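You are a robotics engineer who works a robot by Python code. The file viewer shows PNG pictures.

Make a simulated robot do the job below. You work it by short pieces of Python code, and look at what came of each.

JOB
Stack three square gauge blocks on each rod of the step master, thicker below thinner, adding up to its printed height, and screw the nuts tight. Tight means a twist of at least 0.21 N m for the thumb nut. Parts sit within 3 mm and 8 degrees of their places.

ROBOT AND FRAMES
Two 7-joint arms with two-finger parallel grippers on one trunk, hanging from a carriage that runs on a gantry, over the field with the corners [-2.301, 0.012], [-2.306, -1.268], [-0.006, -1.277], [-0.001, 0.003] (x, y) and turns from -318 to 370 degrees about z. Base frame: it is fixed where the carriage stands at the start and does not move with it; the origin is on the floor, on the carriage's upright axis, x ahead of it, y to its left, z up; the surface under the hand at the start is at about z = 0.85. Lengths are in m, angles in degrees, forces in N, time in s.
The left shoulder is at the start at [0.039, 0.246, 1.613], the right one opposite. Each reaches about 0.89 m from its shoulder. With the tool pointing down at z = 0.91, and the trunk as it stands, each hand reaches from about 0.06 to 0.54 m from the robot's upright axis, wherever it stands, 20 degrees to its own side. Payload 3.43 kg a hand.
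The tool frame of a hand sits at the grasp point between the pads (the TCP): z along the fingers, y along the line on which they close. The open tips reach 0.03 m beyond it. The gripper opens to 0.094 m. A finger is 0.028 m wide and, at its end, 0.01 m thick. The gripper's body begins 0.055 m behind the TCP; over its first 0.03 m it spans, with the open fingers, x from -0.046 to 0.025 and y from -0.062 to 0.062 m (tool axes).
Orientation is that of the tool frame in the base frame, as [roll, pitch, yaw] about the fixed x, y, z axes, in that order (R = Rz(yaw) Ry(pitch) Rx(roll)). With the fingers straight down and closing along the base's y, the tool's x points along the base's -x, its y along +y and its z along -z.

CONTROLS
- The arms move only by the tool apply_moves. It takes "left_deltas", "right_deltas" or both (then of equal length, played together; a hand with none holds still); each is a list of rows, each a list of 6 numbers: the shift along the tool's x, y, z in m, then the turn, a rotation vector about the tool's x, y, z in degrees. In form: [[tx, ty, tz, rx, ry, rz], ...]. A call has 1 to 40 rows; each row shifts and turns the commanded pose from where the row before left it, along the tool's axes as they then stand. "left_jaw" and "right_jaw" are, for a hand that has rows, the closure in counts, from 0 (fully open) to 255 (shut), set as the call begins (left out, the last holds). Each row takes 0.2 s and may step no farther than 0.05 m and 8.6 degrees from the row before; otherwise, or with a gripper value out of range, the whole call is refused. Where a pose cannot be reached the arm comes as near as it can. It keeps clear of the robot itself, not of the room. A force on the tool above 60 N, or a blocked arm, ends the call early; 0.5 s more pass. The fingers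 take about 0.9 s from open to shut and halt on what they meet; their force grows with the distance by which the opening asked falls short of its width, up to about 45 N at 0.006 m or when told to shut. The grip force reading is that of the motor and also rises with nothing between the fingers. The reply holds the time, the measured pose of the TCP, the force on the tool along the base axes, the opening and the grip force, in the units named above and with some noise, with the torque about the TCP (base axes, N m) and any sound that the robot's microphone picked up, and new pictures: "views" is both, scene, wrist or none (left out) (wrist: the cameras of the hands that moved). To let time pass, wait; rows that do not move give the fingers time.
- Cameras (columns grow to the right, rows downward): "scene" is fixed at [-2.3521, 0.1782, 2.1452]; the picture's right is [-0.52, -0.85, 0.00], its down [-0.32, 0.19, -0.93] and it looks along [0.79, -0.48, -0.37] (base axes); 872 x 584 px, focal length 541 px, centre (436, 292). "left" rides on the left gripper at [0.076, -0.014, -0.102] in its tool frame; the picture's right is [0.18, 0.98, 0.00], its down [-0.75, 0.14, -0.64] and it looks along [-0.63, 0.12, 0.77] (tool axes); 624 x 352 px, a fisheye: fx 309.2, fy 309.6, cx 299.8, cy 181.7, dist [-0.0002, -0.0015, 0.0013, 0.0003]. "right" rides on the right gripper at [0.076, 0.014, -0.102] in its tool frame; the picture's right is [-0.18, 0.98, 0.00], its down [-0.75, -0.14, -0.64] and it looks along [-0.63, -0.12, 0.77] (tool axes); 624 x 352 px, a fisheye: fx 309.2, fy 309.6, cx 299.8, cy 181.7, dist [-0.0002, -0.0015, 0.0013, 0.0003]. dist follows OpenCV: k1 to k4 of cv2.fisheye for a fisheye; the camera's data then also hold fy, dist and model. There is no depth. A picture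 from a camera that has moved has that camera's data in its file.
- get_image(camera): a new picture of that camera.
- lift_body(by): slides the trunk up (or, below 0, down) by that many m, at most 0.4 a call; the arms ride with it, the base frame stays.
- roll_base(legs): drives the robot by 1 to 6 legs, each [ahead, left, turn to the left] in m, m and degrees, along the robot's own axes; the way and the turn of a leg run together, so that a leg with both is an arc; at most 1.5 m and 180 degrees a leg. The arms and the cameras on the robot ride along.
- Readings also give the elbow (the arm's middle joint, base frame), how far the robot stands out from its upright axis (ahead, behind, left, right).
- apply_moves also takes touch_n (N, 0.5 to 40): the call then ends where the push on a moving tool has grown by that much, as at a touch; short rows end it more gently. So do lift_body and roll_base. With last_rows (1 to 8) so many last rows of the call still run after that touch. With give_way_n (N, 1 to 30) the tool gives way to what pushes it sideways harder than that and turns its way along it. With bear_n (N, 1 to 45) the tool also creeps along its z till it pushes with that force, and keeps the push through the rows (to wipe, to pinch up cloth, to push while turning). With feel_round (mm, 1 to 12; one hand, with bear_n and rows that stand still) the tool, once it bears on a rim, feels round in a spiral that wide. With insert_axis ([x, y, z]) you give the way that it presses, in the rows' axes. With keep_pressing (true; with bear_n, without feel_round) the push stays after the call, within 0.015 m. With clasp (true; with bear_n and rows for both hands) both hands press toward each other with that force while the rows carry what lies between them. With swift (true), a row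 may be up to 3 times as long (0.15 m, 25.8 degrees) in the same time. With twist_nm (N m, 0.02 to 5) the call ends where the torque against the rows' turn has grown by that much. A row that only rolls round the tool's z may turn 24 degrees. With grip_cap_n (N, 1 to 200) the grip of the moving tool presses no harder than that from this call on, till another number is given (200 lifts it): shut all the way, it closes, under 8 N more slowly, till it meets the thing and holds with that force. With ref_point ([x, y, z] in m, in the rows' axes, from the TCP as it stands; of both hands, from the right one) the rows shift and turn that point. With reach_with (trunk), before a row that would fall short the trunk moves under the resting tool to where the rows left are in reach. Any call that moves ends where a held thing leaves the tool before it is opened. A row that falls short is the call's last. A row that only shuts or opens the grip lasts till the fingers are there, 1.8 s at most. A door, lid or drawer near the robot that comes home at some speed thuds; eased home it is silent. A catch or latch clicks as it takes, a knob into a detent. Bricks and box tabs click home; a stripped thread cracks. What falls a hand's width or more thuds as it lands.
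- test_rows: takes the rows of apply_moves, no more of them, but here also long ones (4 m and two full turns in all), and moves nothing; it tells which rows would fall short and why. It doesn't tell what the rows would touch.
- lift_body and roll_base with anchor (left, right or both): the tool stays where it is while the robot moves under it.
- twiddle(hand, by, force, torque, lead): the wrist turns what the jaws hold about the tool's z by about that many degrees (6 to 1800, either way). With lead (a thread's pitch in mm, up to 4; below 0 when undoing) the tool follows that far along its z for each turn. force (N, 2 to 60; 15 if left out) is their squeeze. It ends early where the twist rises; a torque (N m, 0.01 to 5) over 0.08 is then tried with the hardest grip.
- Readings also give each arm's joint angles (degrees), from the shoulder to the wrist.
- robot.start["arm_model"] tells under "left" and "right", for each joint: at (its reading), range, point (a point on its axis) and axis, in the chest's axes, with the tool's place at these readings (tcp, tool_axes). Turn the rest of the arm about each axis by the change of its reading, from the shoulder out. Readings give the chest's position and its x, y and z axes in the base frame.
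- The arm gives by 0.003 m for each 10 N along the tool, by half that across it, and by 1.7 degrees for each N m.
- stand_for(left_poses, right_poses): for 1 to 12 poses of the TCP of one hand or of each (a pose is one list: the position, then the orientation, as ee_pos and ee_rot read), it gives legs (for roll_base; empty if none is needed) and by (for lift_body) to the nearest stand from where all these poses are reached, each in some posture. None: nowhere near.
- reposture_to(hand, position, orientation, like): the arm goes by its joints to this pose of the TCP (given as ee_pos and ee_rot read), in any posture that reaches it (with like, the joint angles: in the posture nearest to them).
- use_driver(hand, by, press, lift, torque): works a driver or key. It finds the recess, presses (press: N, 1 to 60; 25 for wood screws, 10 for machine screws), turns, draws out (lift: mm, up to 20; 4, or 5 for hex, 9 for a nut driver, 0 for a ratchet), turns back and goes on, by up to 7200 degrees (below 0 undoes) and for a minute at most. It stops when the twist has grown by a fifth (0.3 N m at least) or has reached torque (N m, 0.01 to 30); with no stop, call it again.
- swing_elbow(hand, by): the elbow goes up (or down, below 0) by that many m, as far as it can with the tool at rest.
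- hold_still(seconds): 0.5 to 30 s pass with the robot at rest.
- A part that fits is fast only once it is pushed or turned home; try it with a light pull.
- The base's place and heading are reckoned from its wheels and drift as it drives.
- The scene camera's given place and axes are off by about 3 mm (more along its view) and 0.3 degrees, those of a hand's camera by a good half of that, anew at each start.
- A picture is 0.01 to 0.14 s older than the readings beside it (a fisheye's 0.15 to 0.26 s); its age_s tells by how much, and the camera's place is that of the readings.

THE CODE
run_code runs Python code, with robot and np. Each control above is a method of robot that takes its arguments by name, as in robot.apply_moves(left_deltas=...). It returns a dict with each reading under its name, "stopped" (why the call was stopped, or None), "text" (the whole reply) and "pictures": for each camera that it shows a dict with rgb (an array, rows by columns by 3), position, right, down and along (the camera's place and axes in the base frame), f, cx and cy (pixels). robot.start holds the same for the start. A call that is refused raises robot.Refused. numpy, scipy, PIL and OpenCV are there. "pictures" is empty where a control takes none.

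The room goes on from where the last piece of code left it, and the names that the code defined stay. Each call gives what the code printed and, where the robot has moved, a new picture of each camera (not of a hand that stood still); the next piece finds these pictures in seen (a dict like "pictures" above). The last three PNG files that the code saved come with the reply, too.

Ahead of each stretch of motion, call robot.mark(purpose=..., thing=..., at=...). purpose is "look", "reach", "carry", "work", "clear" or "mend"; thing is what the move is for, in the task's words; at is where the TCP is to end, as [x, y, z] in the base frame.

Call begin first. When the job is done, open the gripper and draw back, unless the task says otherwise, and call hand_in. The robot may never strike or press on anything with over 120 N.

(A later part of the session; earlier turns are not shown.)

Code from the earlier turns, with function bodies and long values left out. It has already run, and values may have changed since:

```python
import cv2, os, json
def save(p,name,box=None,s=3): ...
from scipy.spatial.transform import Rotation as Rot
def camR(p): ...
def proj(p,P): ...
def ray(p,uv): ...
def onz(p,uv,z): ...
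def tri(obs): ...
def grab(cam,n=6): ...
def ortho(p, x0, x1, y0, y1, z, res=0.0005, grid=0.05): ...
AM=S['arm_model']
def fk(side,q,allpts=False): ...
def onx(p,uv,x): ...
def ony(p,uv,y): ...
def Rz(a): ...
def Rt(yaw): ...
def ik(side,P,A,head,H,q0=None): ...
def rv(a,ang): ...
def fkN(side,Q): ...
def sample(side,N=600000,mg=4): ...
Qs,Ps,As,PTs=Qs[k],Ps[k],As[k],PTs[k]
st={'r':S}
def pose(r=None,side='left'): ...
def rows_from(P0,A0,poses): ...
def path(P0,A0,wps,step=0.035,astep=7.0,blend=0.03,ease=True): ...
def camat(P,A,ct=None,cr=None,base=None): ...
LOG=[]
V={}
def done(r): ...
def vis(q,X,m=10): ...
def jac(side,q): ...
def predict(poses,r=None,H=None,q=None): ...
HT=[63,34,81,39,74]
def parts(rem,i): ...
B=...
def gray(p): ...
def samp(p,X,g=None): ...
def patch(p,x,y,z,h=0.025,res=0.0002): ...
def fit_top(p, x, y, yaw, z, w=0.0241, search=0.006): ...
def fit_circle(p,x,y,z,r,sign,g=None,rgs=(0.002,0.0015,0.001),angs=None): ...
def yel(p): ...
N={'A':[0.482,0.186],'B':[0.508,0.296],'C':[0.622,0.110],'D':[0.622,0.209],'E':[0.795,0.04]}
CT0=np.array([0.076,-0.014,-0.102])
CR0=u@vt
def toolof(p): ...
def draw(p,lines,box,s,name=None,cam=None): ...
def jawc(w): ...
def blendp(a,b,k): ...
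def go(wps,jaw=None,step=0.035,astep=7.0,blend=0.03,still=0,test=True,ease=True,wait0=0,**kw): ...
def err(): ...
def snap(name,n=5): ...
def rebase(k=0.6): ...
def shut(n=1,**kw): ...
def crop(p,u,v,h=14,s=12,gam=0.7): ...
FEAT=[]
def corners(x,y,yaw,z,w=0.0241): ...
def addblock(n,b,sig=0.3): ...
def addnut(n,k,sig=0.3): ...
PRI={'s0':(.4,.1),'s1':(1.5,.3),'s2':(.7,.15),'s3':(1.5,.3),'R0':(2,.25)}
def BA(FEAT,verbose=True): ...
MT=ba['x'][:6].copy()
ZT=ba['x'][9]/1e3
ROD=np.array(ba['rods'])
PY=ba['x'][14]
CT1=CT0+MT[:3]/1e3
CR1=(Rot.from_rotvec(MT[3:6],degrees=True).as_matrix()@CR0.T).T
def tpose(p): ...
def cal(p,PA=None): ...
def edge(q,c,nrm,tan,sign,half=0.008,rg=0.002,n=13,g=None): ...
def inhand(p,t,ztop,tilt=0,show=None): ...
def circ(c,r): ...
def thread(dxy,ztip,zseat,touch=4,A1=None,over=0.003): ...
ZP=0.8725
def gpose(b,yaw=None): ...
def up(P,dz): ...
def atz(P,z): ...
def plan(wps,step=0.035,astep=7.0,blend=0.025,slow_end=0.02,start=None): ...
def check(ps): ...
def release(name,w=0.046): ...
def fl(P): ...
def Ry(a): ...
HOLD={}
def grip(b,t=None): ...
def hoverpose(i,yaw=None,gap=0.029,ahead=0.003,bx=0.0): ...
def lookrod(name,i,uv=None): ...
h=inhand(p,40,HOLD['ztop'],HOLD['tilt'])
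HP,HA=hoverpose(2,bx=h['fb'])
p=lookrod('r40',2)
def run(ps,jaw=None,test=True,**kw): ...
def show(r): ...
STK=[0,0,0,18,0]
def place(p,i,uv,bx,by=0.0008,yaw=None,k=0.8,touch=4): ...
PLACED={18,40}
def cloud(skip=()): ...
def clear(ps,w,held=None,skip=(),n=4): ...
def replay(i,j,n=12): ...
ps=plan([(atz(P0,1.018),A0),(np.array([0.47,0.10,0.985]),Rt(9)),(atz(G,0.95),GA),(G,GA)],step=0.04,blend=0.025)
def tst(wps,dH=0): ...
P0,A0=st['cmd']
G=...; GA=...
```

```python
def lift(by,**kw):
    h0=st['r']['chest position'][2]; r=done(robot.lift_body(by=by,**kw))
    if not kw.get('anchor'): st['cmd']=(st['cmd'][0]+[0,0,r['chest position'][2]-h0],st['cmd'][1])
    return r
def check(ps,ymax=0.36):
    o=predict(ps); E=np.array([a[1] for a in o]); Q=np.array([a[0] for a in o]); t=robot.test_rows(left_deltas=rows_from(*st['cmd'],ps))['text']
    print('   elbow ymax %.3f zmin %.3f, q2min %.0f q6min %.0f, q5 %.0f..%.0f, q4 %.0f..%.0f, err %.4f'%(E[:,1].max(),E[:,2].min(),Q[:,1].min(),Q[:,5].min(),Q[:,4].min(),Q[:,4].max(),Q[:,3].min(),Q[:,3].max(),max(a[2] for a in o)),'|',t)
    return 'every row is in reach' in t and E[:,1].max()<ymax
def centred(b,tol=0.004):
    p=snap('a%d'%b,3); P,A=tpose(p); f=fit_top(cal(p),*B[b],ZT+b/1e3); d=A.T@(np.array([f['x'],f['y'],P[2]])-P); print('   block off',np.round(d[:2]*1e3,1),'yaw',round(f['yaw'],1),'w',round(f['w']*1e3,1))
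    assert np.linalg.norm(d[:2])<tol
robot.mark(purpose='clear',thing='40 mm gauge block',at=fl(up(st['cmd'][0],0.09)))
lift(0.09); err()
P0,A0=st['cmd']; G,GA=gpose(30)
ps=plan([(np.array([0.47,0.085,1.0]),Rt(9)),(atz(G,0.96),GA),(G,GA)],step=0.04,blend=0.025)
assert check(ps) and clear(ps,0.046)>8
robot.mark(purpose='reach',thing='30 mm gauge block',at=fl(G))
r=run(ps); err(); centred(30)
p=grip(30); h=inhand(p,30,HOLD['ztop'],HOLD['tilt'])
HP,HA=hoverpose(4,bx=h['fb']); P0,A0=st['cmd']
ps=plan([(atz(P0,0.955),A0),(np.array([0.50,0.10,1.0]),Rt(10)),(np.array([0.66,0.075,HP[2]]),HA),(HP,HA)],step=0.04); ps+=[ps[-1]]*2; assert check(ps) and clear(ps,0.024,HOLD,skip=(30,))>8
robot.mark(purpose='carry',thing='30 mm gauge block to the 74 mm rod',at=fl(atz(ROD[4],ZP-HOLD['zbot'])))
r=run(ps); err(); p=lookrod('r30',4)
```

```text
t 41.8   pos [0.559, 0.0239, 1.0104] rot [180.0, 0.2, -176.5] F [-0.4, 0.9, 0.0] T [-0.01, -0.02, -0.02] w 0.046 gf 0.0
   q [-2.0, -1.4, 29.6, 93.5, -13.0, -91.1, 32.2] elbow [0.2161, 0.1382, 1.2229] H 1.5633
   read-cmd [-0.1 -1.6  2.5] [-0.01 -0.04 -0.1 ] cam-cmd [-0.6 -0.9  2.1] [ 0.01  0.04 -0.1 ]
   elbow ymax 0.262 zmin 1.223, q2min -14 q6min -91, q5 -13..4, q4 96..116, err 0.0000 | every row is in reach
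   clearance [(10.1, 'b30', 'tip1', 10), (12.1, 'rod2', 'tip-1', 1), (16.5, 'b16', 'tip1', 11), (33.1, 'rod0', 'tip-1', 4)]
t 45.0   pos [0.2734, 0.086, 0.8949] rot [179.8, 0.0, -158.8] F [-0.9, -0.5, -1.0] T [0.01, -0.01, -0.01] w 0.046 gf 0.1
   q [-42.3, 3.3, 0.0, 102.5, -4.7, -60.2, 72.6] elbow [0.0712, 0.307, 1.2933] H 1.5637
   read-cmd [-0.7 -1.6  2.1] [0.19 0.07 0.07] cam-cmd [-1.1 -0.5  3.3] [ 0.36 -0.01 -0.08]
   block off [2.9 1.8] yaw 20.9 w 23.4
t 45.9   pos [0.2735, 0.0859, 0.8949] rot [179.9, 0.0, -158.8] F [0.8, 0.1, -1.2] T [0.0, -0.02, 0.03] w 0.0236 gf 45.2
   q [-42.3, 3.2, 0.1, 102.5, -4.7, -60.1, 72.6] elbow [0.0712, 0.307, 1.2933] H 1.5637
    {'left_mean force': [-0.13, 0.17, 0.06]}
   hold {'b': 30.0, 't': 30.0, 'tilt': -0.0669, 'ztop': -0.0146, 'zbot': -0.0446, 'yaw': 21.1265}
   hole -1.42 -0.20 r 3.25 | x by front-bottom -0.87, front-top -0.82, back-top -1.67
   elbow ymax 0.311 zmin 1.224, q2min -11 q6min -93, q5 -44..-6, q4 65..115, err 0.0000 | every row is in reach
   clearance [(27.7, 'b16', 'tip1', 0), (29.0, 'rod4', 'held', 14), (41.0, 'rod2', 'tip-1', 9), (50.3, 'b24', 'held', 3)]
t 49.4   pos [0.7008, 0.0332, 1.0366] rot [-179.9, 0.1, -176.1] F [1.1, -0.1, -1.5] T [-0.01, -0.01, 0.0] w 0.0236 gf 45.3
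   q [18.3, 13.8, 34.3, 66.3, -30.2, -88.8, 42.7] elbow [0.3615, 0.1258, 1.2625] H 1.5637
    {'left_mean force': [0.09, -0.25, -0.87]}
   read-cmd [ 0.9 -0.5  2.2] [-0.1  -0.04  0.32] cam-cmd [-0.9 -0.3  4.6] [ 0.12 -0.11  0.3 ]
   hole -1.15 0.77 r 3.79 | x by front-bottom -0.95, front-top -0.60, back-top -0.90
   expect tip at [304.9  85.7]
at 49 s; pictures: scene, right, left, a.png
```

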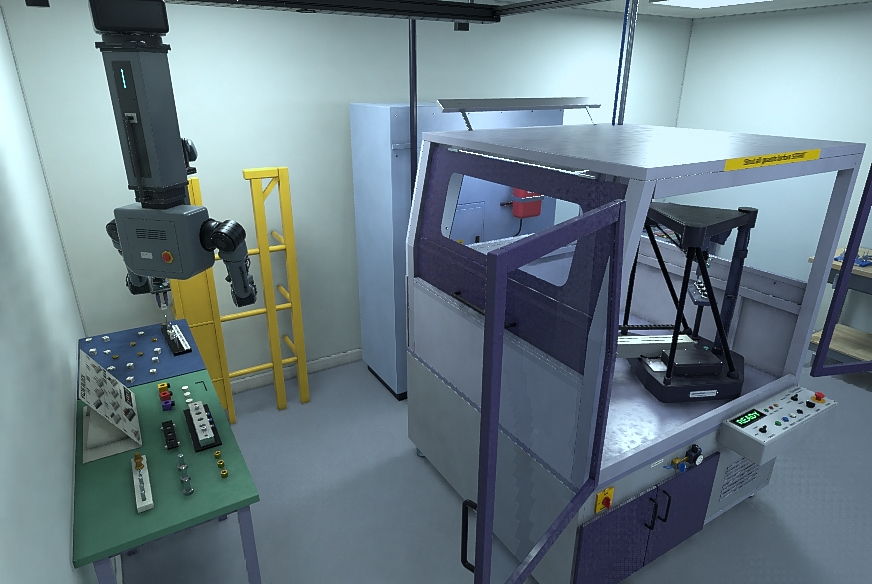

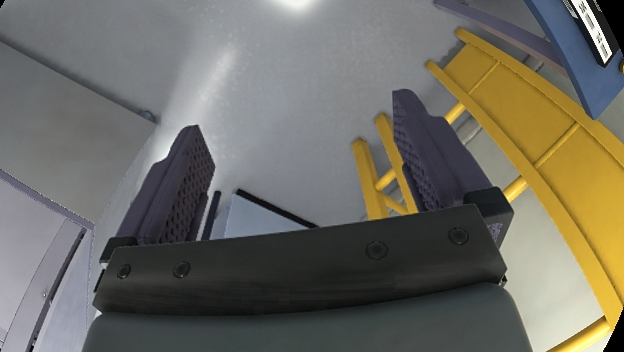

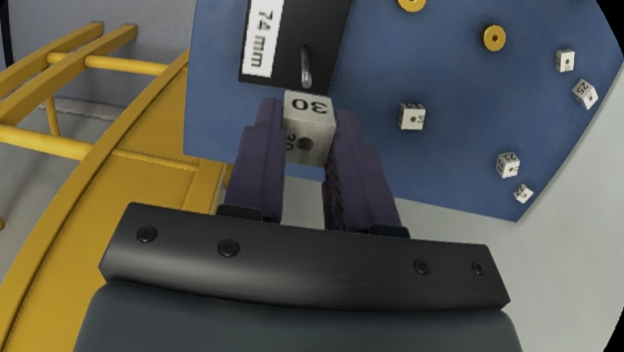

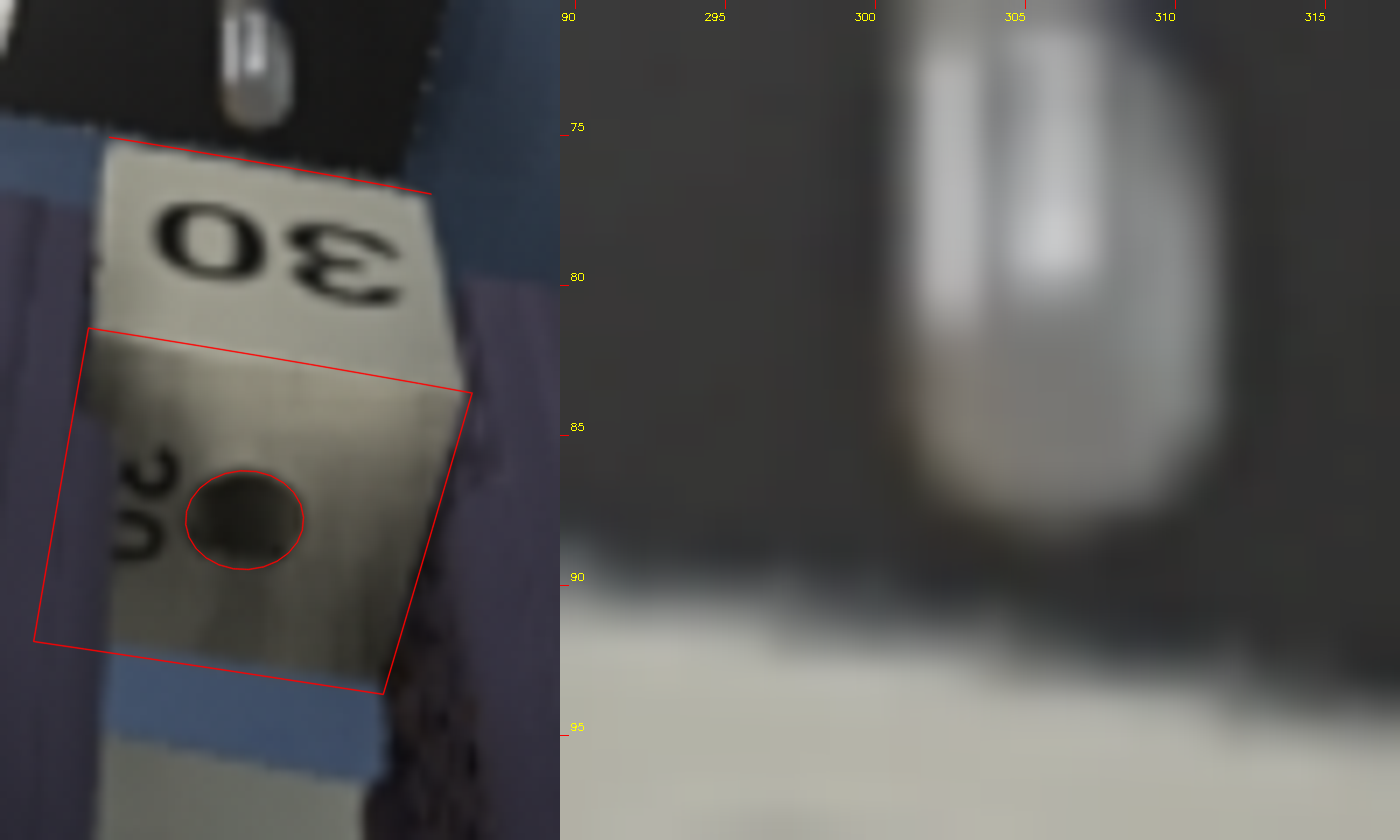

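```python
st['cmd']=(st['cmd'][0]+[0,-0.0007,0.0023],st['cmd'][1]); HOLD['ztop']-=0.0008; HOLD['zbot']-=0.0008
def addview(n,rod=None,quiet=True):
    p=V[n]; q=cal(p); got=[]
    for b,(x,y,yw) in B.items():
        if b in p.get('gone',()) : continue
        z=ZT+b/1e3
        if min(vis(q,corners(x,y,yw,z)))<3: continue
        uv=proj(q,corners(x,y,yw,z))
        if cv2.pointPolygonTest(np.array([(222,90),(365,100),(410,235),(212,215)],np.float32),tuple(map(float,uv.mean(0))),True)>-15: continue
        f=fit_top(q,x,y,yw,z,search=0.004)
        if f is None or f['sc']<0.72 or abs(f['w']-0.0241)>0.001 or abs(f['yaw']-yw)>3: continue
        for k,uv in enumerate(proj(q,corners(f['x'],f['y'],f['yaw'],z,f['w']))): FEAT.append((n,'b',b,k,uv,0.5))
        got.append((b,round((f['x']-x)*1e3,1),round((f['y']-y)*1e3,1)))
    for k,(x,y) in N.items():
        if k in p.get('gone',()): continue
        z=ZT+0.014
        if min(vis(q,np.array(circ([x,y,z],0.014))))<2: continue
        uv=proj(q,[x,y,z])
        if cv2.pointPolygonTest(np.array([(222,90),(365,100),(410,235),(212,215)],np.float32),tuple(map(float,uv)),True)>-15: continue
        g=p['rgb'][...,0].astype(float); o=fit_circle(q,x,y,z,0.0137,-1,g,rgs=(0.004,0.002,0.0015)); h=fit_circle(q,o[0],o[1],z,0.003,1,g)
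        if abs(o[2]-0.0137)<0.0007 and np.hypot(o[0]-h[0],o[1]-h[1])<0.001: FEAT.append((n,'n',k,0,proj(q,[(o[0]+h[0])/2,(o[1]+h[1])/2,z]),0.3)); got.append((k,round((o[0]-x)*1e3,1),round((o[1]-y)*1e3,1)))
    if rod: FEAT.append((n,'r',rod[0],0,np.array(rod[1]),0.3))
    print('  ',n,[(a,float(b),float(c)) for a,b,c in got])
V['p18']['gone']={18}; V['r40']['gone']={18,40}; V['r30']['gone']={18,40,30}; V['g40']['gone']={18,40}; V['g30']['gone']={18,40,30}
addview('p18'); addview('r40',(2,(303.8,87.7))); addview('r30',(4,(306.3,83.7))); addview('g40'); addview('g30')
PRI.update({n:(0.7,0.1) for n in('s4b','h18','g18','r18','p18','r40','r30','g40','g30')})
ba=BA(FEAT); print(np.round(ba['rods'],4))
q=ba['cam']['r30']; print(q['position'],cal(V['r30'])['position'])
save(np.hstack([crop(V['p18'],405,55,30,12),crop(V['p18'],304,198,30,12)]),'a.png',s=1)
```

```text
p18 [(40, -0.3, 0.2), (10, -0.2, -0.4), ('D', -0.3, -0.4)]
   r40 [(9, 0.1, 1.0), (10, 0.3, 0.4), (25, 0.3, 0.5), ('A', 0.1, 0.6), ('B', 0.1, 0.9)]
   r30 [(10, -1.8, 0.9), (25, -1.8, 1.1), (21, -1.4, 0.8), (12, -1.6, 1.1), ('D', -1.5, 0.6)]
   g40 [('B', 0.4, -0.7)]
   g30 [(19, -1.8, -0.4), (8, 0.4, 1.5)]
rms 0.37482132838820653
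mount [-0.33 -1.25 -0.63 -0.02 -0.11 -0.04] [0.9  0.98 1.51 0.06 0.08 0.09]
turn [0.99 0.75 0.04]
ZT,nut [849.94  13.95] [1.57 0.24]
rods [424.26  17.49  67.87   3.54 887.16] [1.05 1.09 0.21 0.15 1.74]
R0 [ 0.92  1.6  -0.85  0.08 -0.1  -0.1 ]
g18 [-0.3  -0.87 -0.18 -0.02  0.   -0.02]
g30 [ 1.05  0.1   0.14  0.01 -0.03 -0.04]
g40 [-0.32  0.17  0.23  0.02  0.01  0.02]
h18 [-0.08 -0.33 -0.13 -0.01  0.01  0.02]
p18 [ 0.09 -0.14  0.07  0.02 -0.01  0.04]
r18 [-0.21  0.38  0.13  0.    0.   -0.02]
r30 [ 0.94 -0.13 -0.17 -0.05 -0.05 -0.04]
r40 [-0.31 -0.31 -0.17 -0.01  0.01  0.02]
s0 [-0.01 -0.02 -0.02 -0.01  0.01  0.02]
s1 [ 0.17 -0.08  0.59  0.07 -0.05 -0.26]
s2 [ 0.22  0.31  0.02  0.02  0.03 -0.  ]
s3 [-0.93  2.06  0.08  0.07  0.13 -0.24]
s4b [-0.27  0.17  0.1   0.03  0.03  0.05]
('r18', 'r', 3) [0.07 0.11]
('s3', 'r', 3) [-0.21 -0.1 ]
('s3', 'r', 2) [ 0.11 -0.06]
('s0', 'r', 0) [-0.08  0.26]
('s0', 'r', 1) [0.24 0.27]
('R0', 'r', 0) [-0.02  0.  ]
('R0', 'r', 1) [-0.15  0.24]
('R0', 'r', 2) [ 0.04 -0.06]
('R0', 'r', 3) [ 0.04 -0.28]
('R0', 'r', 4) [-0.04  0.19]
('r40', 'r', 2) [-0.02 -0.06]
('r30', 'r', 4) [-0.01  0.04]
[[0.4243 0.0175 0.9502]
 [0.492  0.0217 0.9212]
 [0.5597 0.0259 0.9682]
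 [0.6275 0.0301 0.9262]
 [0.6952 0.0343 0.9612]]
[0.6261255  0.01281039 1.14005174] [0.62543793 0.01300563 1.14015871]
at 49 s; pictures: a.png
```

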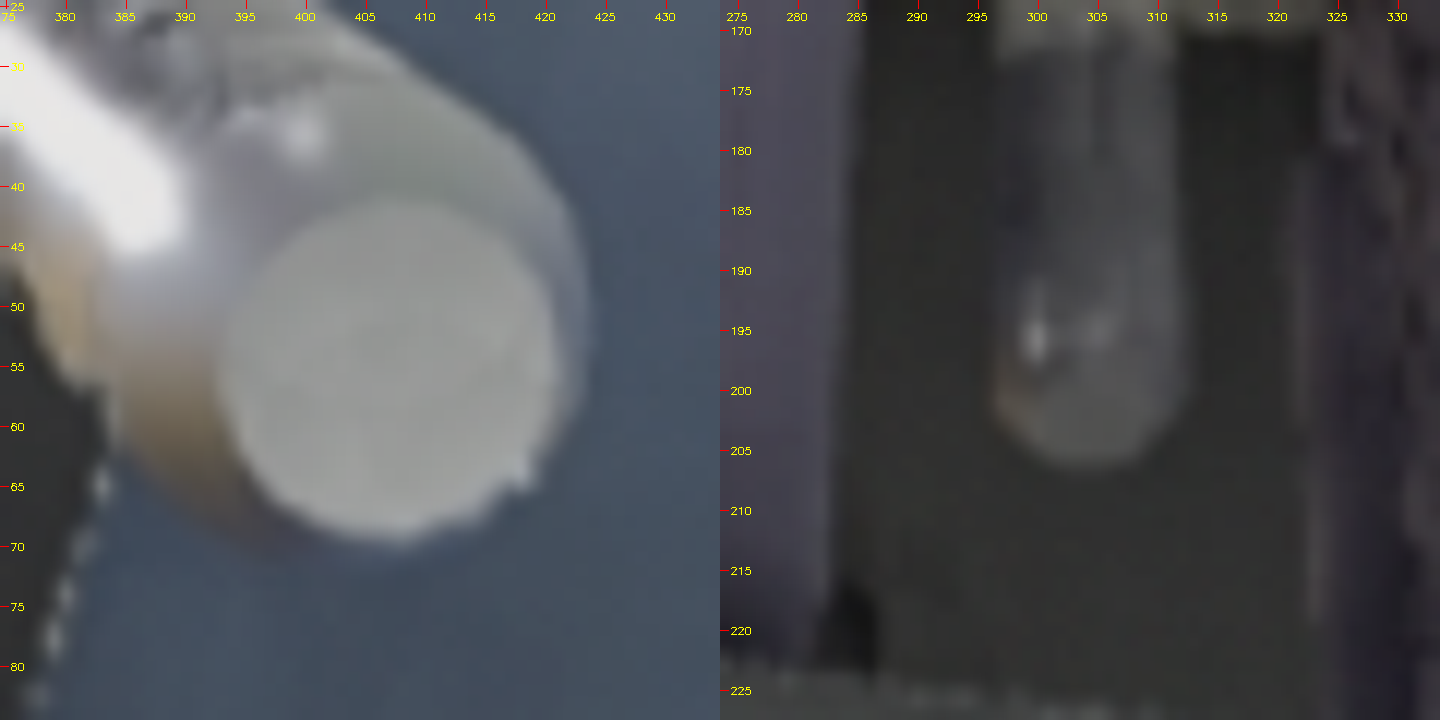

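```python
FEAT+= [('p18','r',2,0,np.array((407.,55.5)),0.7),('p18','r',3,0,np.array((304.3,202.3)),0.7)]
ba=BA(FEAT,False)
def adopt(ba):
    global MT,ZT,ROD,PY,CT1,CR1,ZP
    MT=ba['x'][:6].copy(); ZT=ba['x'][9]/1e3; ROD=np.array(ba['rods']); PY=ba['x'][14]; ZP=ZT+0.0225
    y14=B[14][2]; B.update(ba['B']); B[14][2]=y14; N.update({k:list(v) for k,v in ba['N'].items()})
    CT1=CT0+MT[:3]/1e3; CR1=(Rot.from_rotvec(MT[3:6],degrees=True).as_matrix()@CR0.T).T
adopt(ba); print(np.round(ROD,4),{b:np.round(v,4).tolist() for b,v in B.items()})
h=inhand(p,30,HOLD['ztop'],HOLD['tilt'])
r=place(p,4,(306.3,83.7),(h['hx']+h['fb']+h['tb'])/3,h['hy'])
```

```text
rms 0.3790993479601792
mount [-0.3  -1.26 -0.54 -0.02 -0.12 -0.04] [0.9  0.99 1.47 0.06 0.08 0.09]
turn [0.94 0.74 0.05]
ZT,nut [849.91  13.96] [1.53 0.24]
rods [424.01  17.74  67.79   3.46 888.02] [1.   1.09 0.21 0.14 1.59]
[[0.424  0.0177 0.951 ]
 [0.4917 0.0218 0.922 ]
 [0.5594 0.0259 0.969 ]
 [0.627  0.03   0.927 ]
 [0.6947 0.0341 0.962 ]] {30: [0.2735, 0.0882, 21.1418], 16: [0.2535, 0.1504, -9.3982], 19: [0.2234, 0.2475, -30.2184], 8: [0.2196, 0.3277, -9.7693], 24: [0.3632, 0.1294, -7.875], 22: [0.3621, 0.2385, -16.6147], 23: [0.4641, 0.111, -30.5656], 9: [0.3983, 0.3174, 32.0188], 40: [0.5727, 0.1321, 12.9782], 14: [0.7381, 0.1636, 12.9], 18: [0.663, 0.3107, -2.2317], 10: [0.5976, 0.3278, 33.1701], 25: [0.617, 0.3881, -18.4841], 21: [0.7558, 0.3288, 27.8337], 12: [0.7939, 0.405, -10.0468]}
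   hole -0.82 0.82 r 3.81 | x by front-bottom -0.77, front-top -0.32, back-top -0.47
   rod seen at [0.6938 0.0345 0.962 ] diff [-0.9  0.4  0. ]
   turn needed [-0.01  0.08 -0.43]
   shift [-5.44  0.43]
t 55.9 STOP stopped in row 16 (left hand): the force on the tool changed by as much as was asked; the comma pos [0.695, 0.0348, 0.918] rot [-179.9, 0.2, -176.6] F [0.0, 0.5, 0.4] T [-0.05, -0.02, -0.01] w 0.0236 gf 44.8
   q [23.3, 20.4, 20.8, 36.0, -21.1, -63.6, 40.3] elbow [0.3964, 0.1286, 1.2854] H 1.5632
   height over seat 0.1 mm, over tip contact -89.5 mm
at 56 s; pictures: scene, left
```

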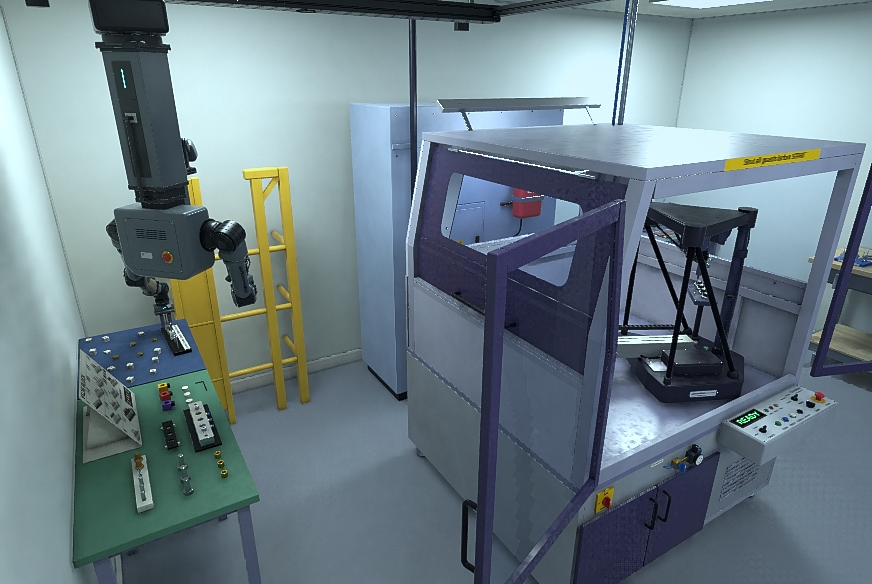

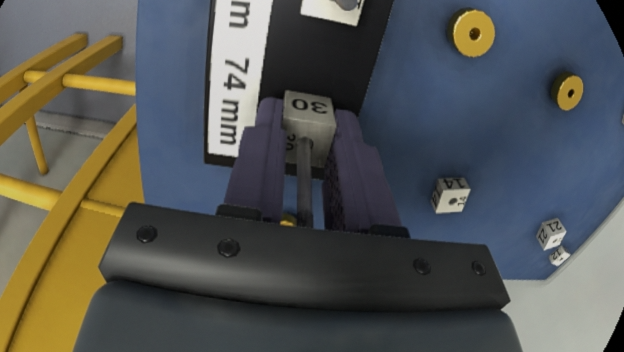

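```python
STK[4]=30; PLACED.add(30); CUR={'i':4,'b':30}
def seated(r,i):
    b=HOLD['b']; e=r['left_ee_pos'][2]-(ZP+STK[i]/1e3-HOLD['zbot'])
    assert r['stopped'] and abs(e)<0.0025, 'not seated'
    STK[i]+=b; PLACED.add(b); CUR.update(i=i,b=b); HOLD['placed']=snap('p%d'%b,3)
def reachpath(G,GA,i=None,mid=None,rise=0.02,hov=0.06):
    P0,A0=st['cmd']; i=CUR['i'] if i is None else i; z1=max(P0[2],ROD[i][2]+0.03+rise)
    d=(G-P0)[:2]; L=np.linalg.norm(d); k=min(0.5,0.06/L); W=np.r_[P0[:2]+d*k,z1]; W[1]=max(W[1],min(P0[1]+0.06,G[1]))
    wps=([(atz(P0,z1),A0)] if z1>P0[2]+0.002 else [])+[(W,blendp((P0,A0),(G,GA),k)[1])]+(mid or [])+[(up(G,hov),GA),(G,GA)]
    return plan(wps,step=0.04,blend=0.025)
def carrypath(HP,HA,mid=None,lift_=0.055):
    P0,A0=st['cmd']; d=(P0-HP)[:2]; L=np.linalg.norm(d); k=min(0.45,0.05/L); W=np.r_[HP[:2]+d*k,HP[2]]; W[1]=max(W[1],min(HP[1]+0.055,P0[1]))
    ps=plan([(up(P0,lift_),A0)]+(mid or [])+[(W,blendp((HP,HA),(P0,A0),k)[1]),(HP,HA)],step=0.04); return ps+[ps[-1]]*2
def getblock(b,yaw=None,mid=None,rel=True,G=None,minc=7,w=0.046):
    G,GA=G or gpose(b,yaw); ps=reachpath(G,GA,mid=mid)
    assert check(ps) and clear(ps,w)>minc
    if rel: release('%d mm gauge block'%CUR['b'],w)
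    robot.mark(purpose='reach',thing='%d mm gauge block'%b,at=fl(G))
    run(ps); err(); centred(b,0.005); rebase(0.4)
    p=grip(b); p['gone']=set(PLACED)|{b}; return inhand(p,b,HOLD['ztop'],HOLD['tilt'])
def bring(i,h,yaw=None,mid=None,minc=7):
    b=HOLD['b']; HP,HA=hoverpose(i,yaw,bx=h['fb']); ps=carrypath(HP,HA,mid)
    assert check(ps) and clear(ps,0.024,HOLD,skip=(b,))>minc
    robot.mark(purpose='carry',thing='%d mm gauge block to the %d mm rod'%(b,HT[i]),at=fl(atz(ROD[i],ZP+STK[i]/1e3-HOLD['zbot'])))
    run(ps); err(); p=lookrod('r%d'%b,i); p['gone']=set(PLACED)|{b}; return p
def put(p,i,uv,yaw=None):
    h=HOLD['h']; r=place(p,i,uv,float(np.median([h['hx'],h['fb'],h['tb'],h['ft']])),0.0008,yaw); seated(r,i)
h=getblock(23); p=bring(4,h)
```

```text
elbow ymax 0.255 zmin 1.225, q2min 1 q6min -89, q5 -53..-24, q4 44..93, err 0.0000 | every row is in reach
   clearance [(10.2, 'b23', 'tip1', 11), (10.3, 'stack4', 'tip1', 0), (17.3, 'rod4', 'tip-1', 2), (20.3, 'plate', 'fing-1', 12)]
t 56.6   pos [0.6951, 0.0348, 0.918] rot [-179.9, 0.2, -176.6] F [0.3, 0.3, 0.1] T [0.03, 0.0, -0.01] w 0.0458 gf 0.0
   q [23.3, 20.5, 20.8, 36.0, -21.1, -63.6, 40.3] elbow [0.3964, 0.1286, 1.2854] H 1.5632
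    {'left_mean force': [0.03, -0.29, 0.01]}
t 59.6   pos [0.465, 0.1101, 0.8862] rot [-179.8, -0.2, 149.5] F [0.1, -0.1, -0.6] T [-0.02, 0.0, 0.03] w 0.0458 gf 0.1
   q [-19.3, 9.3, 22.4, 82.8, -37.1, -63.3, 30.0] elbow [0.1922, 0.2527, 1.2422] H 1.5637
   read-cmd [ 1.3 -0.2  0.3] [-0.07  0.27  0.07] cam-cmd [ 0.1 -1.  -1.2] [-0.16  0.1   0.06]
   block off [1.7 0.6] yaw -31.1 w 23.9
t 60.7   pos [0.4652, 0.1102, 0.8862] rot [179.8, -0.1, 149.4] F [1.3, 0.4, -0.5] T [-0.01, 0.01, -0.03] w 0.0234 gf 45.0
   q [-19.5, 9.6, 21.9, 83.0, -36.4, -63.3, 30.0] elbow [0.1911, 0.2542, 1.2396] H 1.5637
    {'left_mean force': [-0.03, 0.08, 0.34]}
   hold {'b': 23.0, 't': 23.0, 'tilt': 0.0789, 'ztop': -0.0131, 'zbot': -0.0361, 'yaw': -30.551}
   hole 0.02 0.80 r 3.66 | x by front-bottom -0.08, front-top -0.53, back-top -0.33
   elbow ymax 0.248 zmin 1.225, q2min 2 q6min -91, q5 -54..-36, q4 64..92, err 0.0000 | every row is in reach
   clearance [(29.0, 'rod4', 'held', 8), (30.9, 'plate', 'fing-1', 0), (32.0, 'rod1', 'body', 0), (33.0, 'rod0', 'body', 0)]
t 63.5   pos [0.6972, 0.0336, 1.0274] rot [-179.9, 0.0, -176.5] F [0.4, 0.0, -1.2] T [0.02, -0.02, 0.01] w 0.0234 gf 44.7
   q [17.8, 14.3, 33.9, 65.0, -32.6, -87.2, 44.9] elbow [0.3612, 0.1267, 1.2642] H 1.5637
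    {'left_mean force': [-0.03, -0.71, -0.72]}
   read-cmd [-0.6  0.1  0.3] [-0.1  -0.08  0.04] cam-cmd [-0.1 -0.  -0.4] [ 0.03 -0.24  0.03]
   hole -0.59 0.88 r 3.29 | x by front-bottom -0.04, front-top 0.11, back-top -0.64
   expect tip at [304.1  95.4]
at 63 s; pictures: scene, left, a.png
```

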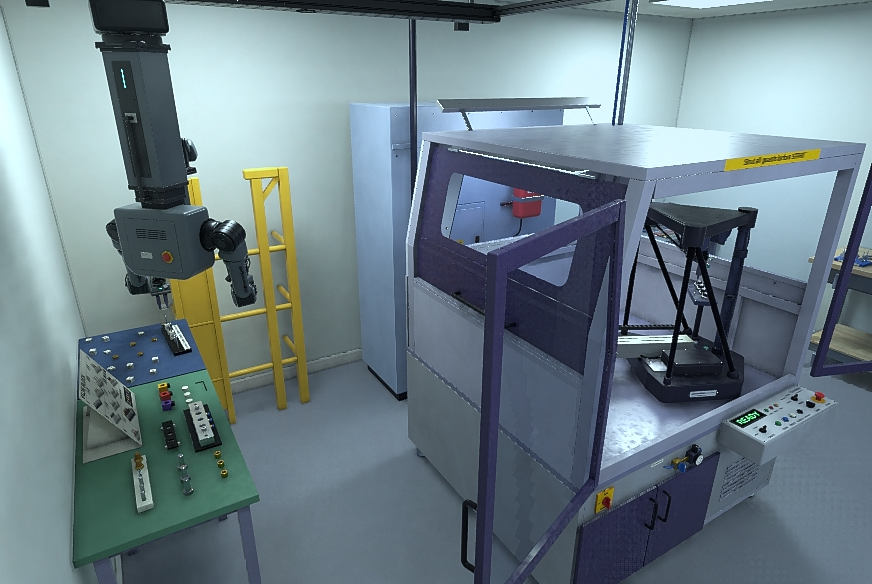

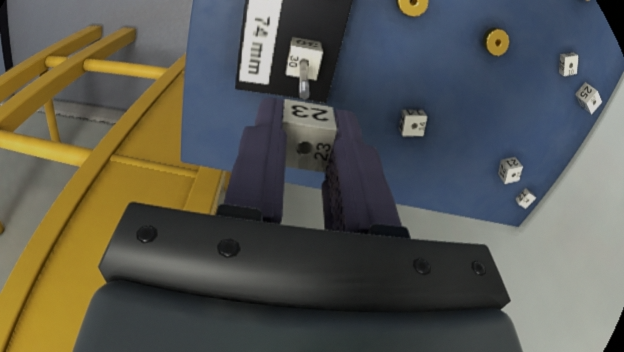

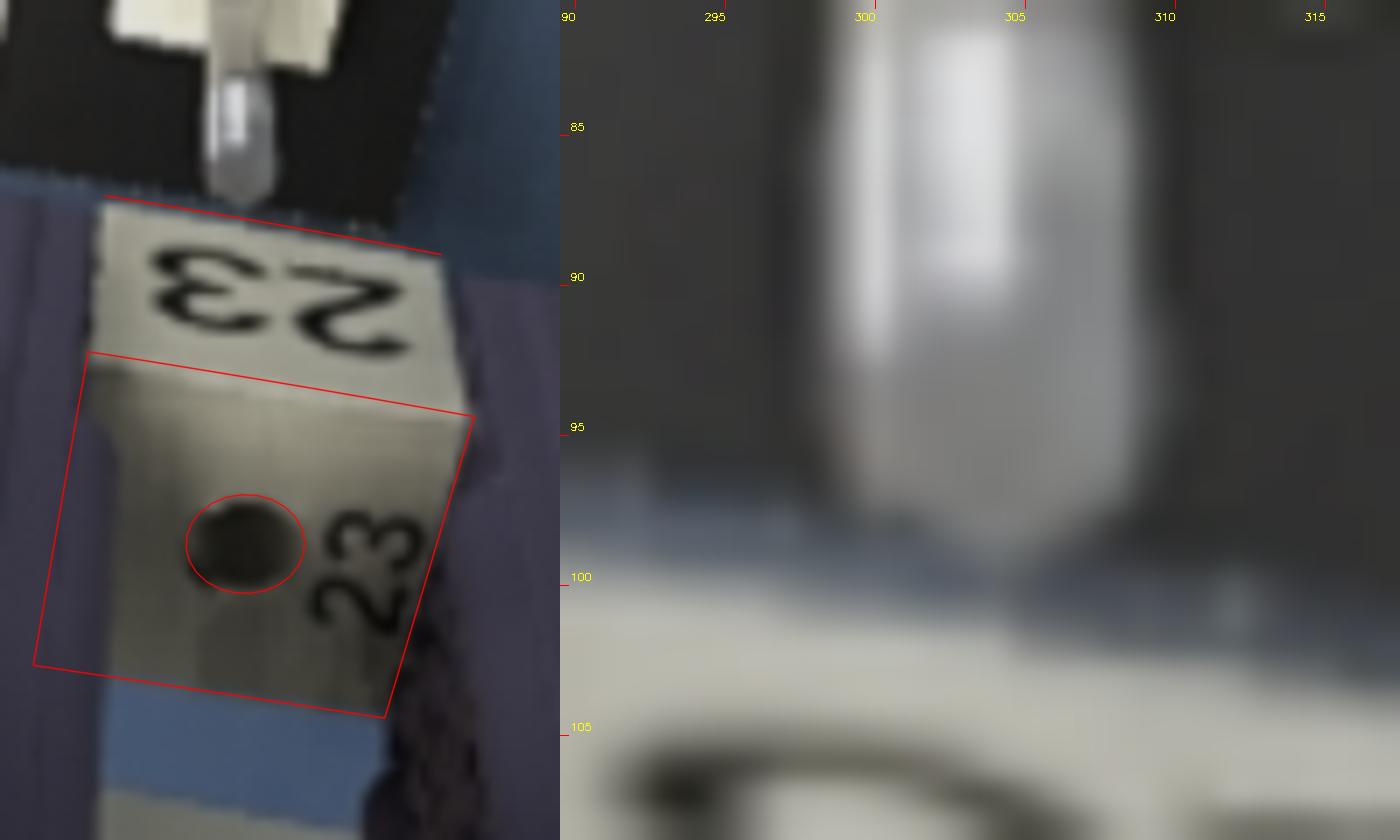

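```python
put(p,4,(303.9,94.8))
def predict(poses,r=None,H=None,q=None,q2min=None):
    r=r or st['r']; C=np.array(r['chest axes']).T; c=np.array(r['chest position'],float); q=np.array(r['left_joint angles'] if q is None else q,float)
    if H: c[2]=H
    rg=np.array(AM['left']['range'],float); out=[]
    if q2min is not None: rg[1,0]=q2min-1
    prev=st['cmd']
    for P1,A1 in poses:
      for k in(0.5,1):
        P,A=blendp(prev,(np.array(P1),A1),k); Pc=C.T@(P-c); Ac=C.T@A
        for it in range(6):
            p,a,pts,J=jac('left',q); e=np.r_[Pc-p,Rot.from_matrix(Ac@a.T).as_rotvec()]
            dq=np.degrees(J.T@np.linalg.solve(J@J.T+1e-4*np.eye(6),e)); lim=(q+dq<rg[:,0]+1)|(q+dq>rg[:,1]-1)
            if lim.any():
                J2=J*(~lim); dq=np.degrees(J2.T@np.linalg.solve(J2@J2.T+1e-4*np.eye(6),e))
            q=np.clip(q+np.clip(dq,-15,15),rg[:,0]+1,rg[:,1]-1)
      prev=(np.array(P1),A1); out.append((q.copy(),C@pts[3]+c,np.linalg.norm(e[:3])))
    return out
for H in(1.5637,1.625):
  for b,yw in((16,None),(19,None),(8,80.2),(22,None),(24,None),(9,None)):
    G,GA=gpose(b,yw); ps=reachpath(G,GA); s=''
    for m in(-4,4):
        o=predict(ps,H=H,q2min=m); s+=' | ymax %.3f '%max(a[1][1] for a in o)+str(np.round(o[-1][0]))+str(np.round(o[-1][1],2))+' %.3f'%max(a[2] for a in o)
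    print(H,b,s)
```

```text
rod seen at [0.6943 0.0339 0.962 ] diff [-0.4 -0.2  0. ]
   turn needed [ 0.03  0.16 -0.04]
   shift [-2.86 -0.4 ]
t 68.2   pos [0.6966, 0.0321, 0.9375] rot [-179.9, -0.2, -176.6] F [-0.7, -0.2, 1.5] T [0.02, 0.02, 0.0] w 0.0234 gf 45.2
   q [20.9, 19.3, 23.4, 43.2, -23.2, -68.7, 41.5] elbow [0.3852, 0.1318, 1.2789] H 1.5638
   height over seat -1.0 mm, over tip contact -60.6 mm
Traceback (most recent call last):
  File "code40", line 2, in <module>
    put(p,4,(303.9,94.8))
    ~~~^^^^^^^^^^^^^^^^^^
  File "code39", line 28, in put
    h=HOLD['h']; r=place(p,i,uv,float(np.median([h['hx'],h['fb'],h['tb'],h['ft']])),0.0008,yaw); seated(r,i)
                                                                                                 ~~~~~~^^^^^
  File "code39", line 5, in seated
    assert r['stopped'] and abs(e)<0.0025, 'not seated'
           ^^^^^^^^^^^^^^^^^^^^^^^^^^^^^^
AssertionError: not seated
at 68 s; pictures: scene, left
```

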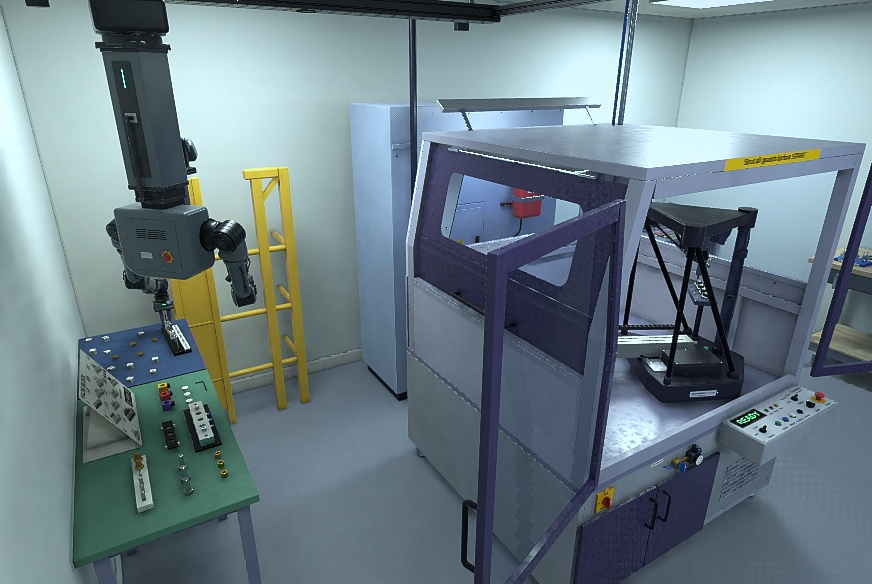

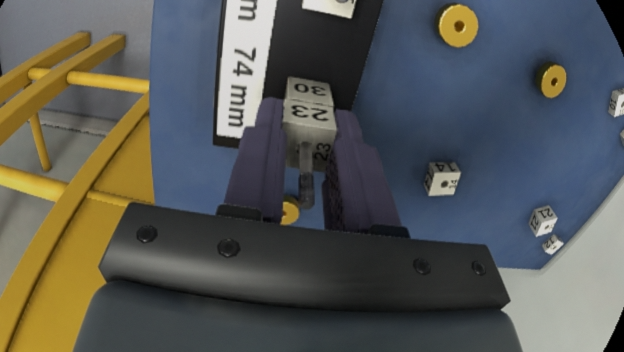

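```python
STK[4]+=23; PLACED.add(23); CUR.update(i=4,b=23); err()
def seated(r,i):
    b=HOLD['b']; e=r['left_ee_pos'][2]-(ZP+STK[i]/1e3-HOLD['zbot'])
    assert (r['stopped'] or r['left_wrist_force'][2]>0.8) and abs(e)<0.003, 'not seated'
    STK[i]+=b; PLACED.add(b); CUR.update(i=i,b=b); snap('p%d'%b,3)
thread.__defaults__=(4,None,0.0048)
def predict(poses,r=None,H=None,q=None,q2min=None):
    r=r or st['r']; C=np.array(r['chest axes']).T; c=np.array(r['chest position'],float); q=np.array(r['left_joint angles'] if q is None else q,float)
    if H: c[2]=H
    rg=np.array(AM['left']['range'],float); out=[]
    if q2min is not None: rg[1,0]=q2min-1
    prev=st['cmd']
    for P1,A1 in poses:
      for k in(0.5,1):
        P,A=blendp(prev,(np.array(P1),A1),k); Pc=C.T@(P-c); Ac=C.T@A
        for it in range(6):
            p,a,pts,J=jac('left',q); e=np.r_[Pc-p,Rot.from_matrix(Ac@a.T).as_rotvec()]
            dq=np.degrees(J.T@np.linalg.solve(J@J.T+1e-4*np.eye(6),e)); lim=(q+dq<rg[:,0]+1)|(q+dq>rg[:,1]-1)
            if lim.any():
                J2=J*(~lim); dq=np.degrees(J2.T@np.linalg.solve(J2@J2.T+1e-4*np.eye(6),e))
            q=np.clip(q+np.clip(dq,-15,15),rg[:,0]+1,rg[:,1]-1)
      prev=(np.array(P1),A1); out.append((q.copy(),C@pts[3]+c,np.linalg.norm(e[:3])))
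    return out
for H in(1.5637,1.625):
  for b,yw in((16,None),(19,None),(8,80.2),(22,None),(24,None),(9,None)):
    G,GA=gpose(b,yw); ps=reachpath(G,GA); s=''
    for m in(-4,4):
        o=predict(ps,H=H,q2min=m); s+=' | ymax %.3f '%max(a[1][1] for a in o)+str(np.round(o[-1][0]))+str(np.round(o[-1][1],2))+' %.3f'%max(a[2] for a in o)
    print(H,b,s)
p=snap('p23',5); save(p,'a.png',(260,50,360,220),6)
```

```text
read-cmd [ 1.6 -1.   1. ] [-0.11  0.11 -0.03] cam-cmd [-0.8 -0.2  1.5] [ 0.07 -0.09 -0.1 ]
1.5637 16  | ymax 0.364 [-49.  11.  -0. 101. -11. -51.  53.][0.08 0.35 1.32] 0.000 | ymax 0.380 [-48.  15.  -4. 101. -12. -51.  59.][0.11 0.36 1.32] 0.000
1.5637 19  | ymax 0.338 [-56.  -3.  19.  99. -19. -42.  16.][0.01 0.33 1.35] 0.000 | ymax 0.373 [-58.   5.  13.  99. -17. -40.  24.][0.04 0.36 1.36] 0.002
1.5637 8  | ymax 0.350 [-58.  -2.  29.  92. -29. -34. 124.][0.01 0.34 1.36] 0.000 | ymax 0.380 [-60.   5.  22.  92. -25. -32. 132.][0.03 0.37 1.37] 0.013
1.5637 22  | ymax 0.290 [-38.  -0.  35.  92. -37. -54.  31.][0.08 0.29 1.28] 0.000 | ymax 0.324 [-41.   7.  29.  92. -38. -50.  41.][0.1  0.32 1.29] 0.000
1.5637 24  | ymax 0.299 [-35.   7.  15.  95. -29. -59.  54.][0.12 0.3  1.27] 0.000 | ymax 0.322 [-35.  13.  10.  95. -31. -57.  64.][0.14 0.32 1.28] 0.000
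1.5637 9  | ymax 0.264 [-29.  -1.  55.  81. -43. -56.  64.][0.11 0.26 1.26] 0.000 | ymax 0.311 [-35.   7.  45.  81. -46. -49.  78.][0.12 0.31 1.28] 0.000
1.625 16  | ymax 0.387 [-37.  26. -21.  86.  -9. -42.  74.][0.19 0.36 1.36] 0.000 | ymax 0.387 [-37.  26. -21.  86.  -9. -42.  74.][0.19 0.36 1.36] 0.000
1.625 19  | ymax 0.422 [-48.  26. -14.  84.  -7. -31.  47.][0.15 0.39 1.4 ] 0.000 | ymax 0.422 [-48.  26. -14.  84.  -7. -31.  47.][0.15 0.39 1.4 ] 0.000
1.625 8  | ymax 0.334 [-49.  -1.  28.  77. -24. -29. 118.][0.04 0.32 1.38] 0.000 | ymax 0.368 [-52.   6.  19.  77. -21. -26. 128.][0.06 0.35 1.39] 0.000
1.625 22  | ymax 0.399 [-37.  31.  -3.  78. -26. -33.  66.][0.22 0.37 1.37] 0.000 | ymax 0.399 [-37.  31.  -3.  78. -26. -33.  66.][0.22 0.37 1.37] 0.000
1.625 24  | ymax 0.353 [-27.  27. -11.  80. -26. -44.  79.][0.23 0.33 1.34] 0.000 | ymax 0.353 [-27.  27. -11.  80. -26. -44.  79.][0.23 0.33 1.34] 0.000
1.625 9  | ymax 0.361 [-34.  19.  24.  65. -35. -33.  87.][0.18 0.34 1.35] 0.000 | ymax 0.361 [-34.  19.  24.  65. -35. -33.  87.][0.18 0.34 1.35] 0.000
at 68 s; pictures: a.png
```

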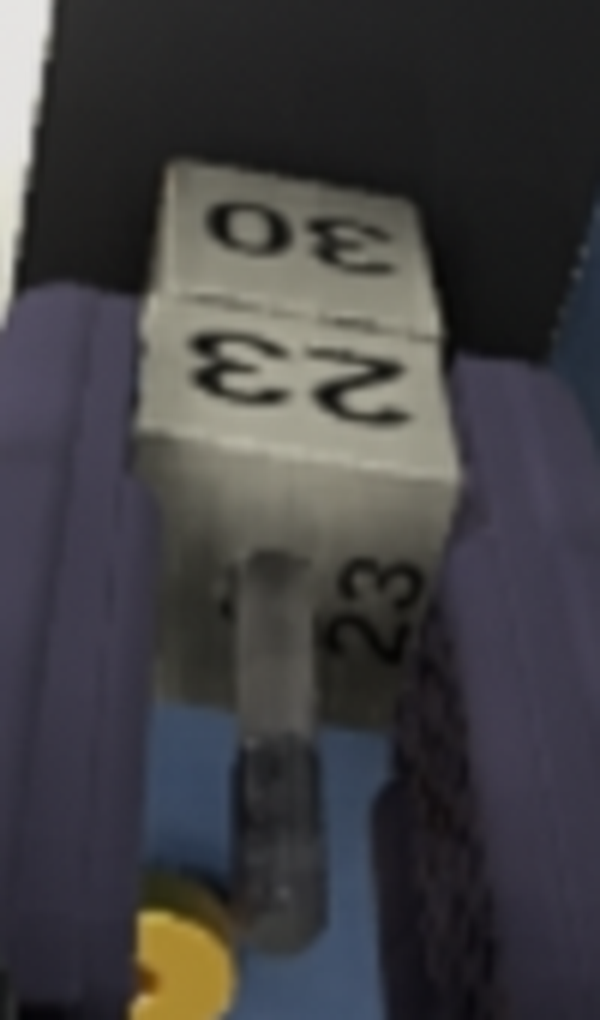

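```python
def manifold(P,A,head,H):
    Pc=Rz(-head)@(np.array(P)-[0,0,H]); k=np.argsort(np.linalg.norm(Ps-Pc,axis=1))[:40]; out=[]
    for j in k:
        q=Qs[j].copy(); a=As[j]; Ac=Rz(-head)@A
        q[6]=-np.degrees(Rot.from_matrix(a.T@Ac).as_rotvec()[2]); el=Rz(head)@PTs[j][3]+[0,0,H]; out.append((np.round(q).astype(int).tolist(),np.round(el,2).tolist()))
    return sorted(out,key=lambda o:o[0][2])
for head in(-45.3,-25):
  for b,yw in((16,None),(19,None),(8,80)):
    G,GA=gpose(b,yw); m=[o for o in manifold(G,GA,head,1.564) if o[0][1]>-5]; print(head,b); 
    for o in m[::max(1,len(m)//7)]+m[-1:]: print('    ',o)
S1=grab('scene',8); save(S1,'a.png',(60,480,200,584),8)
```

```text
-45.3 16
     ([40, 48, -141, 101, 3, -42, 156], [0.47, 0.21, 1.36])
     ([23, 53, -112, 98, -6, -41, 143], [0.44, 0.27, 1.35])
     ([11, 56, -99, 101, -6, -44, 135], [0.42, 0.3, 1.35])
     ([-2, 57, -82, 104, -6, -47, 126], [0.39, 0.33, 1.35])
     ([-32, 47, -38, 99, -14, -44, 102], [0.29, 0.39, 1.34])
     ([-46, 16, -4, 97, -12, -48, 59], [0.12, 0.36, 1.32])
     ([-49, 2, 7, 100, -10, -50, 41], [0.05, 0.32, 1.32])
     ([149, 132, 140, 103, -14, -48, 104], [0.3, 0.39, 1.34])
     ([149, 132, 140, 103, -14, -48, 104], [0.3, 0.39, 1.34])
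-45.3 19
     ([21, 58, -128, 98, 15, -37, 115], [0.44, 0.3, 1.37])
     ([4, 62, -104, 102, 10, -39, 105], [0.41, 0.34, 1.38])
     ([-13, 60, -83, 98, 9, -36, 96], [0.37, 0.37, 1.37])
     ([-56, 42, -23, 102, -2, -37, 62], [0.22, 0.44, 1.39])
     ([-61, 25, -5, 103, -10, -39, 46], [0.13, 0.43, 1.39])
     ([-57, -3, 17, 102, -18, -44, 16], [0.01, 0.33, 1.36])
     ([146, 120, 122, 103, 7, -37, 85], [0.33, 0.41, 1.39])
     ([136, 133, 141, 98, 2, -37, 72], [0.26, 0.42, 1.37])
     ([136, 133, 141, 98, 2, -37, 72], [0.26, 0.42, 1.37])
-45.3 8
     ([22, 55, -143, 94, 27, -35, -132], [0.43, 0.29, 1.36])
     ([1, 63, -117, 93, 27, -30, -146], [0.4, 0.36, 1.38])
     ([-14, 61, -94, 89, 19, -27, -152], [0.37, 0.38, 1.38])
     ([-30, 61, -70, 91, 13, -25, -160], [0.34, 0.4, 1.4])
     ([-55, 52, -34, 93, 5, -24, -178], [0.27, 0.44, 1.41])
     ([-61, 4, 19, 94, -22, -32, 132], [0.03, 0.37, 1.38])
     ([161, 117, 96, 92, 15, -27, -155], [0.37, 0.39, 1.39])
     ([132, 122, 136, 92, 7, -23, -170], [0.31, 0.43, 1.42])
     ([130, 127, 141, 92, 6, -25, -175], [0.28, 0.44, 1.41])
-25 16
     ([54, 37, -140, 102, -19, -39, 157], [0.41, 0.29, 1.38])
     ([19, 51, -94, 97, -22, -43, 124], [0.31, 0.39, 1.34])
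     ([8, 47, -78, 96, -26, -47, 116], [0.28, 0.4, 1.32])
     ([-7, 45, -52, 97, -32, -51, 104], [0.22, 0.41, 1.31])
     ([-22, 38, -39, 97, -21, -53, 84], [0.15, 0.42, 1.3])
     ([-22, 36, -33, 96, -25, -53, 82], [0.14, 0.41, 1.29])
     ([-34, 16, -11, 100, -15, -63, 47], [0.03, 0.35, 1.27])
     ([162, 140, 139, 96, -25, -52, 89], [0.17, 0.41, 1.3])
     ([162, 140, 139, 96, -25, -52, 89], [0.17, 0.41, 1.3])
-25 19
     ([45, 52, -140, 104, -2, -39, 114], [0.38, 0.38, 1.39])
     ([10, 60, -90, 100, -13, -40, 93], [0.29, 0.44, 1.37])
     ([-21, 53, -48, 97, -18, -42, 72], [0.19, 0.46, 1.35])
     ([-32, 50, -33, 102, -21, -44, 66], [0.16, 0.47, 1.35])
     ([-40, 36, -17, 97, -19, -45, 45], [0.08, 0.45, 1.33])
     ([-41, 25, -6, 97, -23, -49, 34], [0.04, 0.41, 1.31])
     ([-44, 4, 9, 100, -17, -56, 5], [-0.04, 0.32, 1.3])
     ([155, 124, 135, 102, -19, -42, 73], [0.19, 0.48, 1.37])
     ([152, 129, 142, 98, -19, -41, 67], [0.17, 0.47, 1.35])
-25 8
     ([36, 59, -139, 96, 9, -31, -147], [0.34, 0.42, 1.4])
     ([24, 63, -117, 94, 0, -29, -153], [0.32, 0.44, 1.39])
     ([8, 66, -96, 94, -3, -28, -161], [0.28, 0.47, 1.4])
     ([-38, 54, -29, 93, -17, -31, 172], [0.15, 0.49, 1.38])
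     ([-44, 40, -11, 91, -22, -34, 156], [0.08, 0.47, 1.35])
     ([-48, 21, 5, 94, -24, -42, 134], [-0.0, 0.41, 1.33])
     ([157, 118, 125, 94, -10, -29, -176], [0.21, 0.49, 1.39])
     ([149, 120, 135, 94, -11, -29, 180], [0.19, 0.5, 1.39])
     ([149, 120, 135, 94, -11, -29, 180], [0.19, 0.5, 1.39])
at 68 s; pictures: a.png
```

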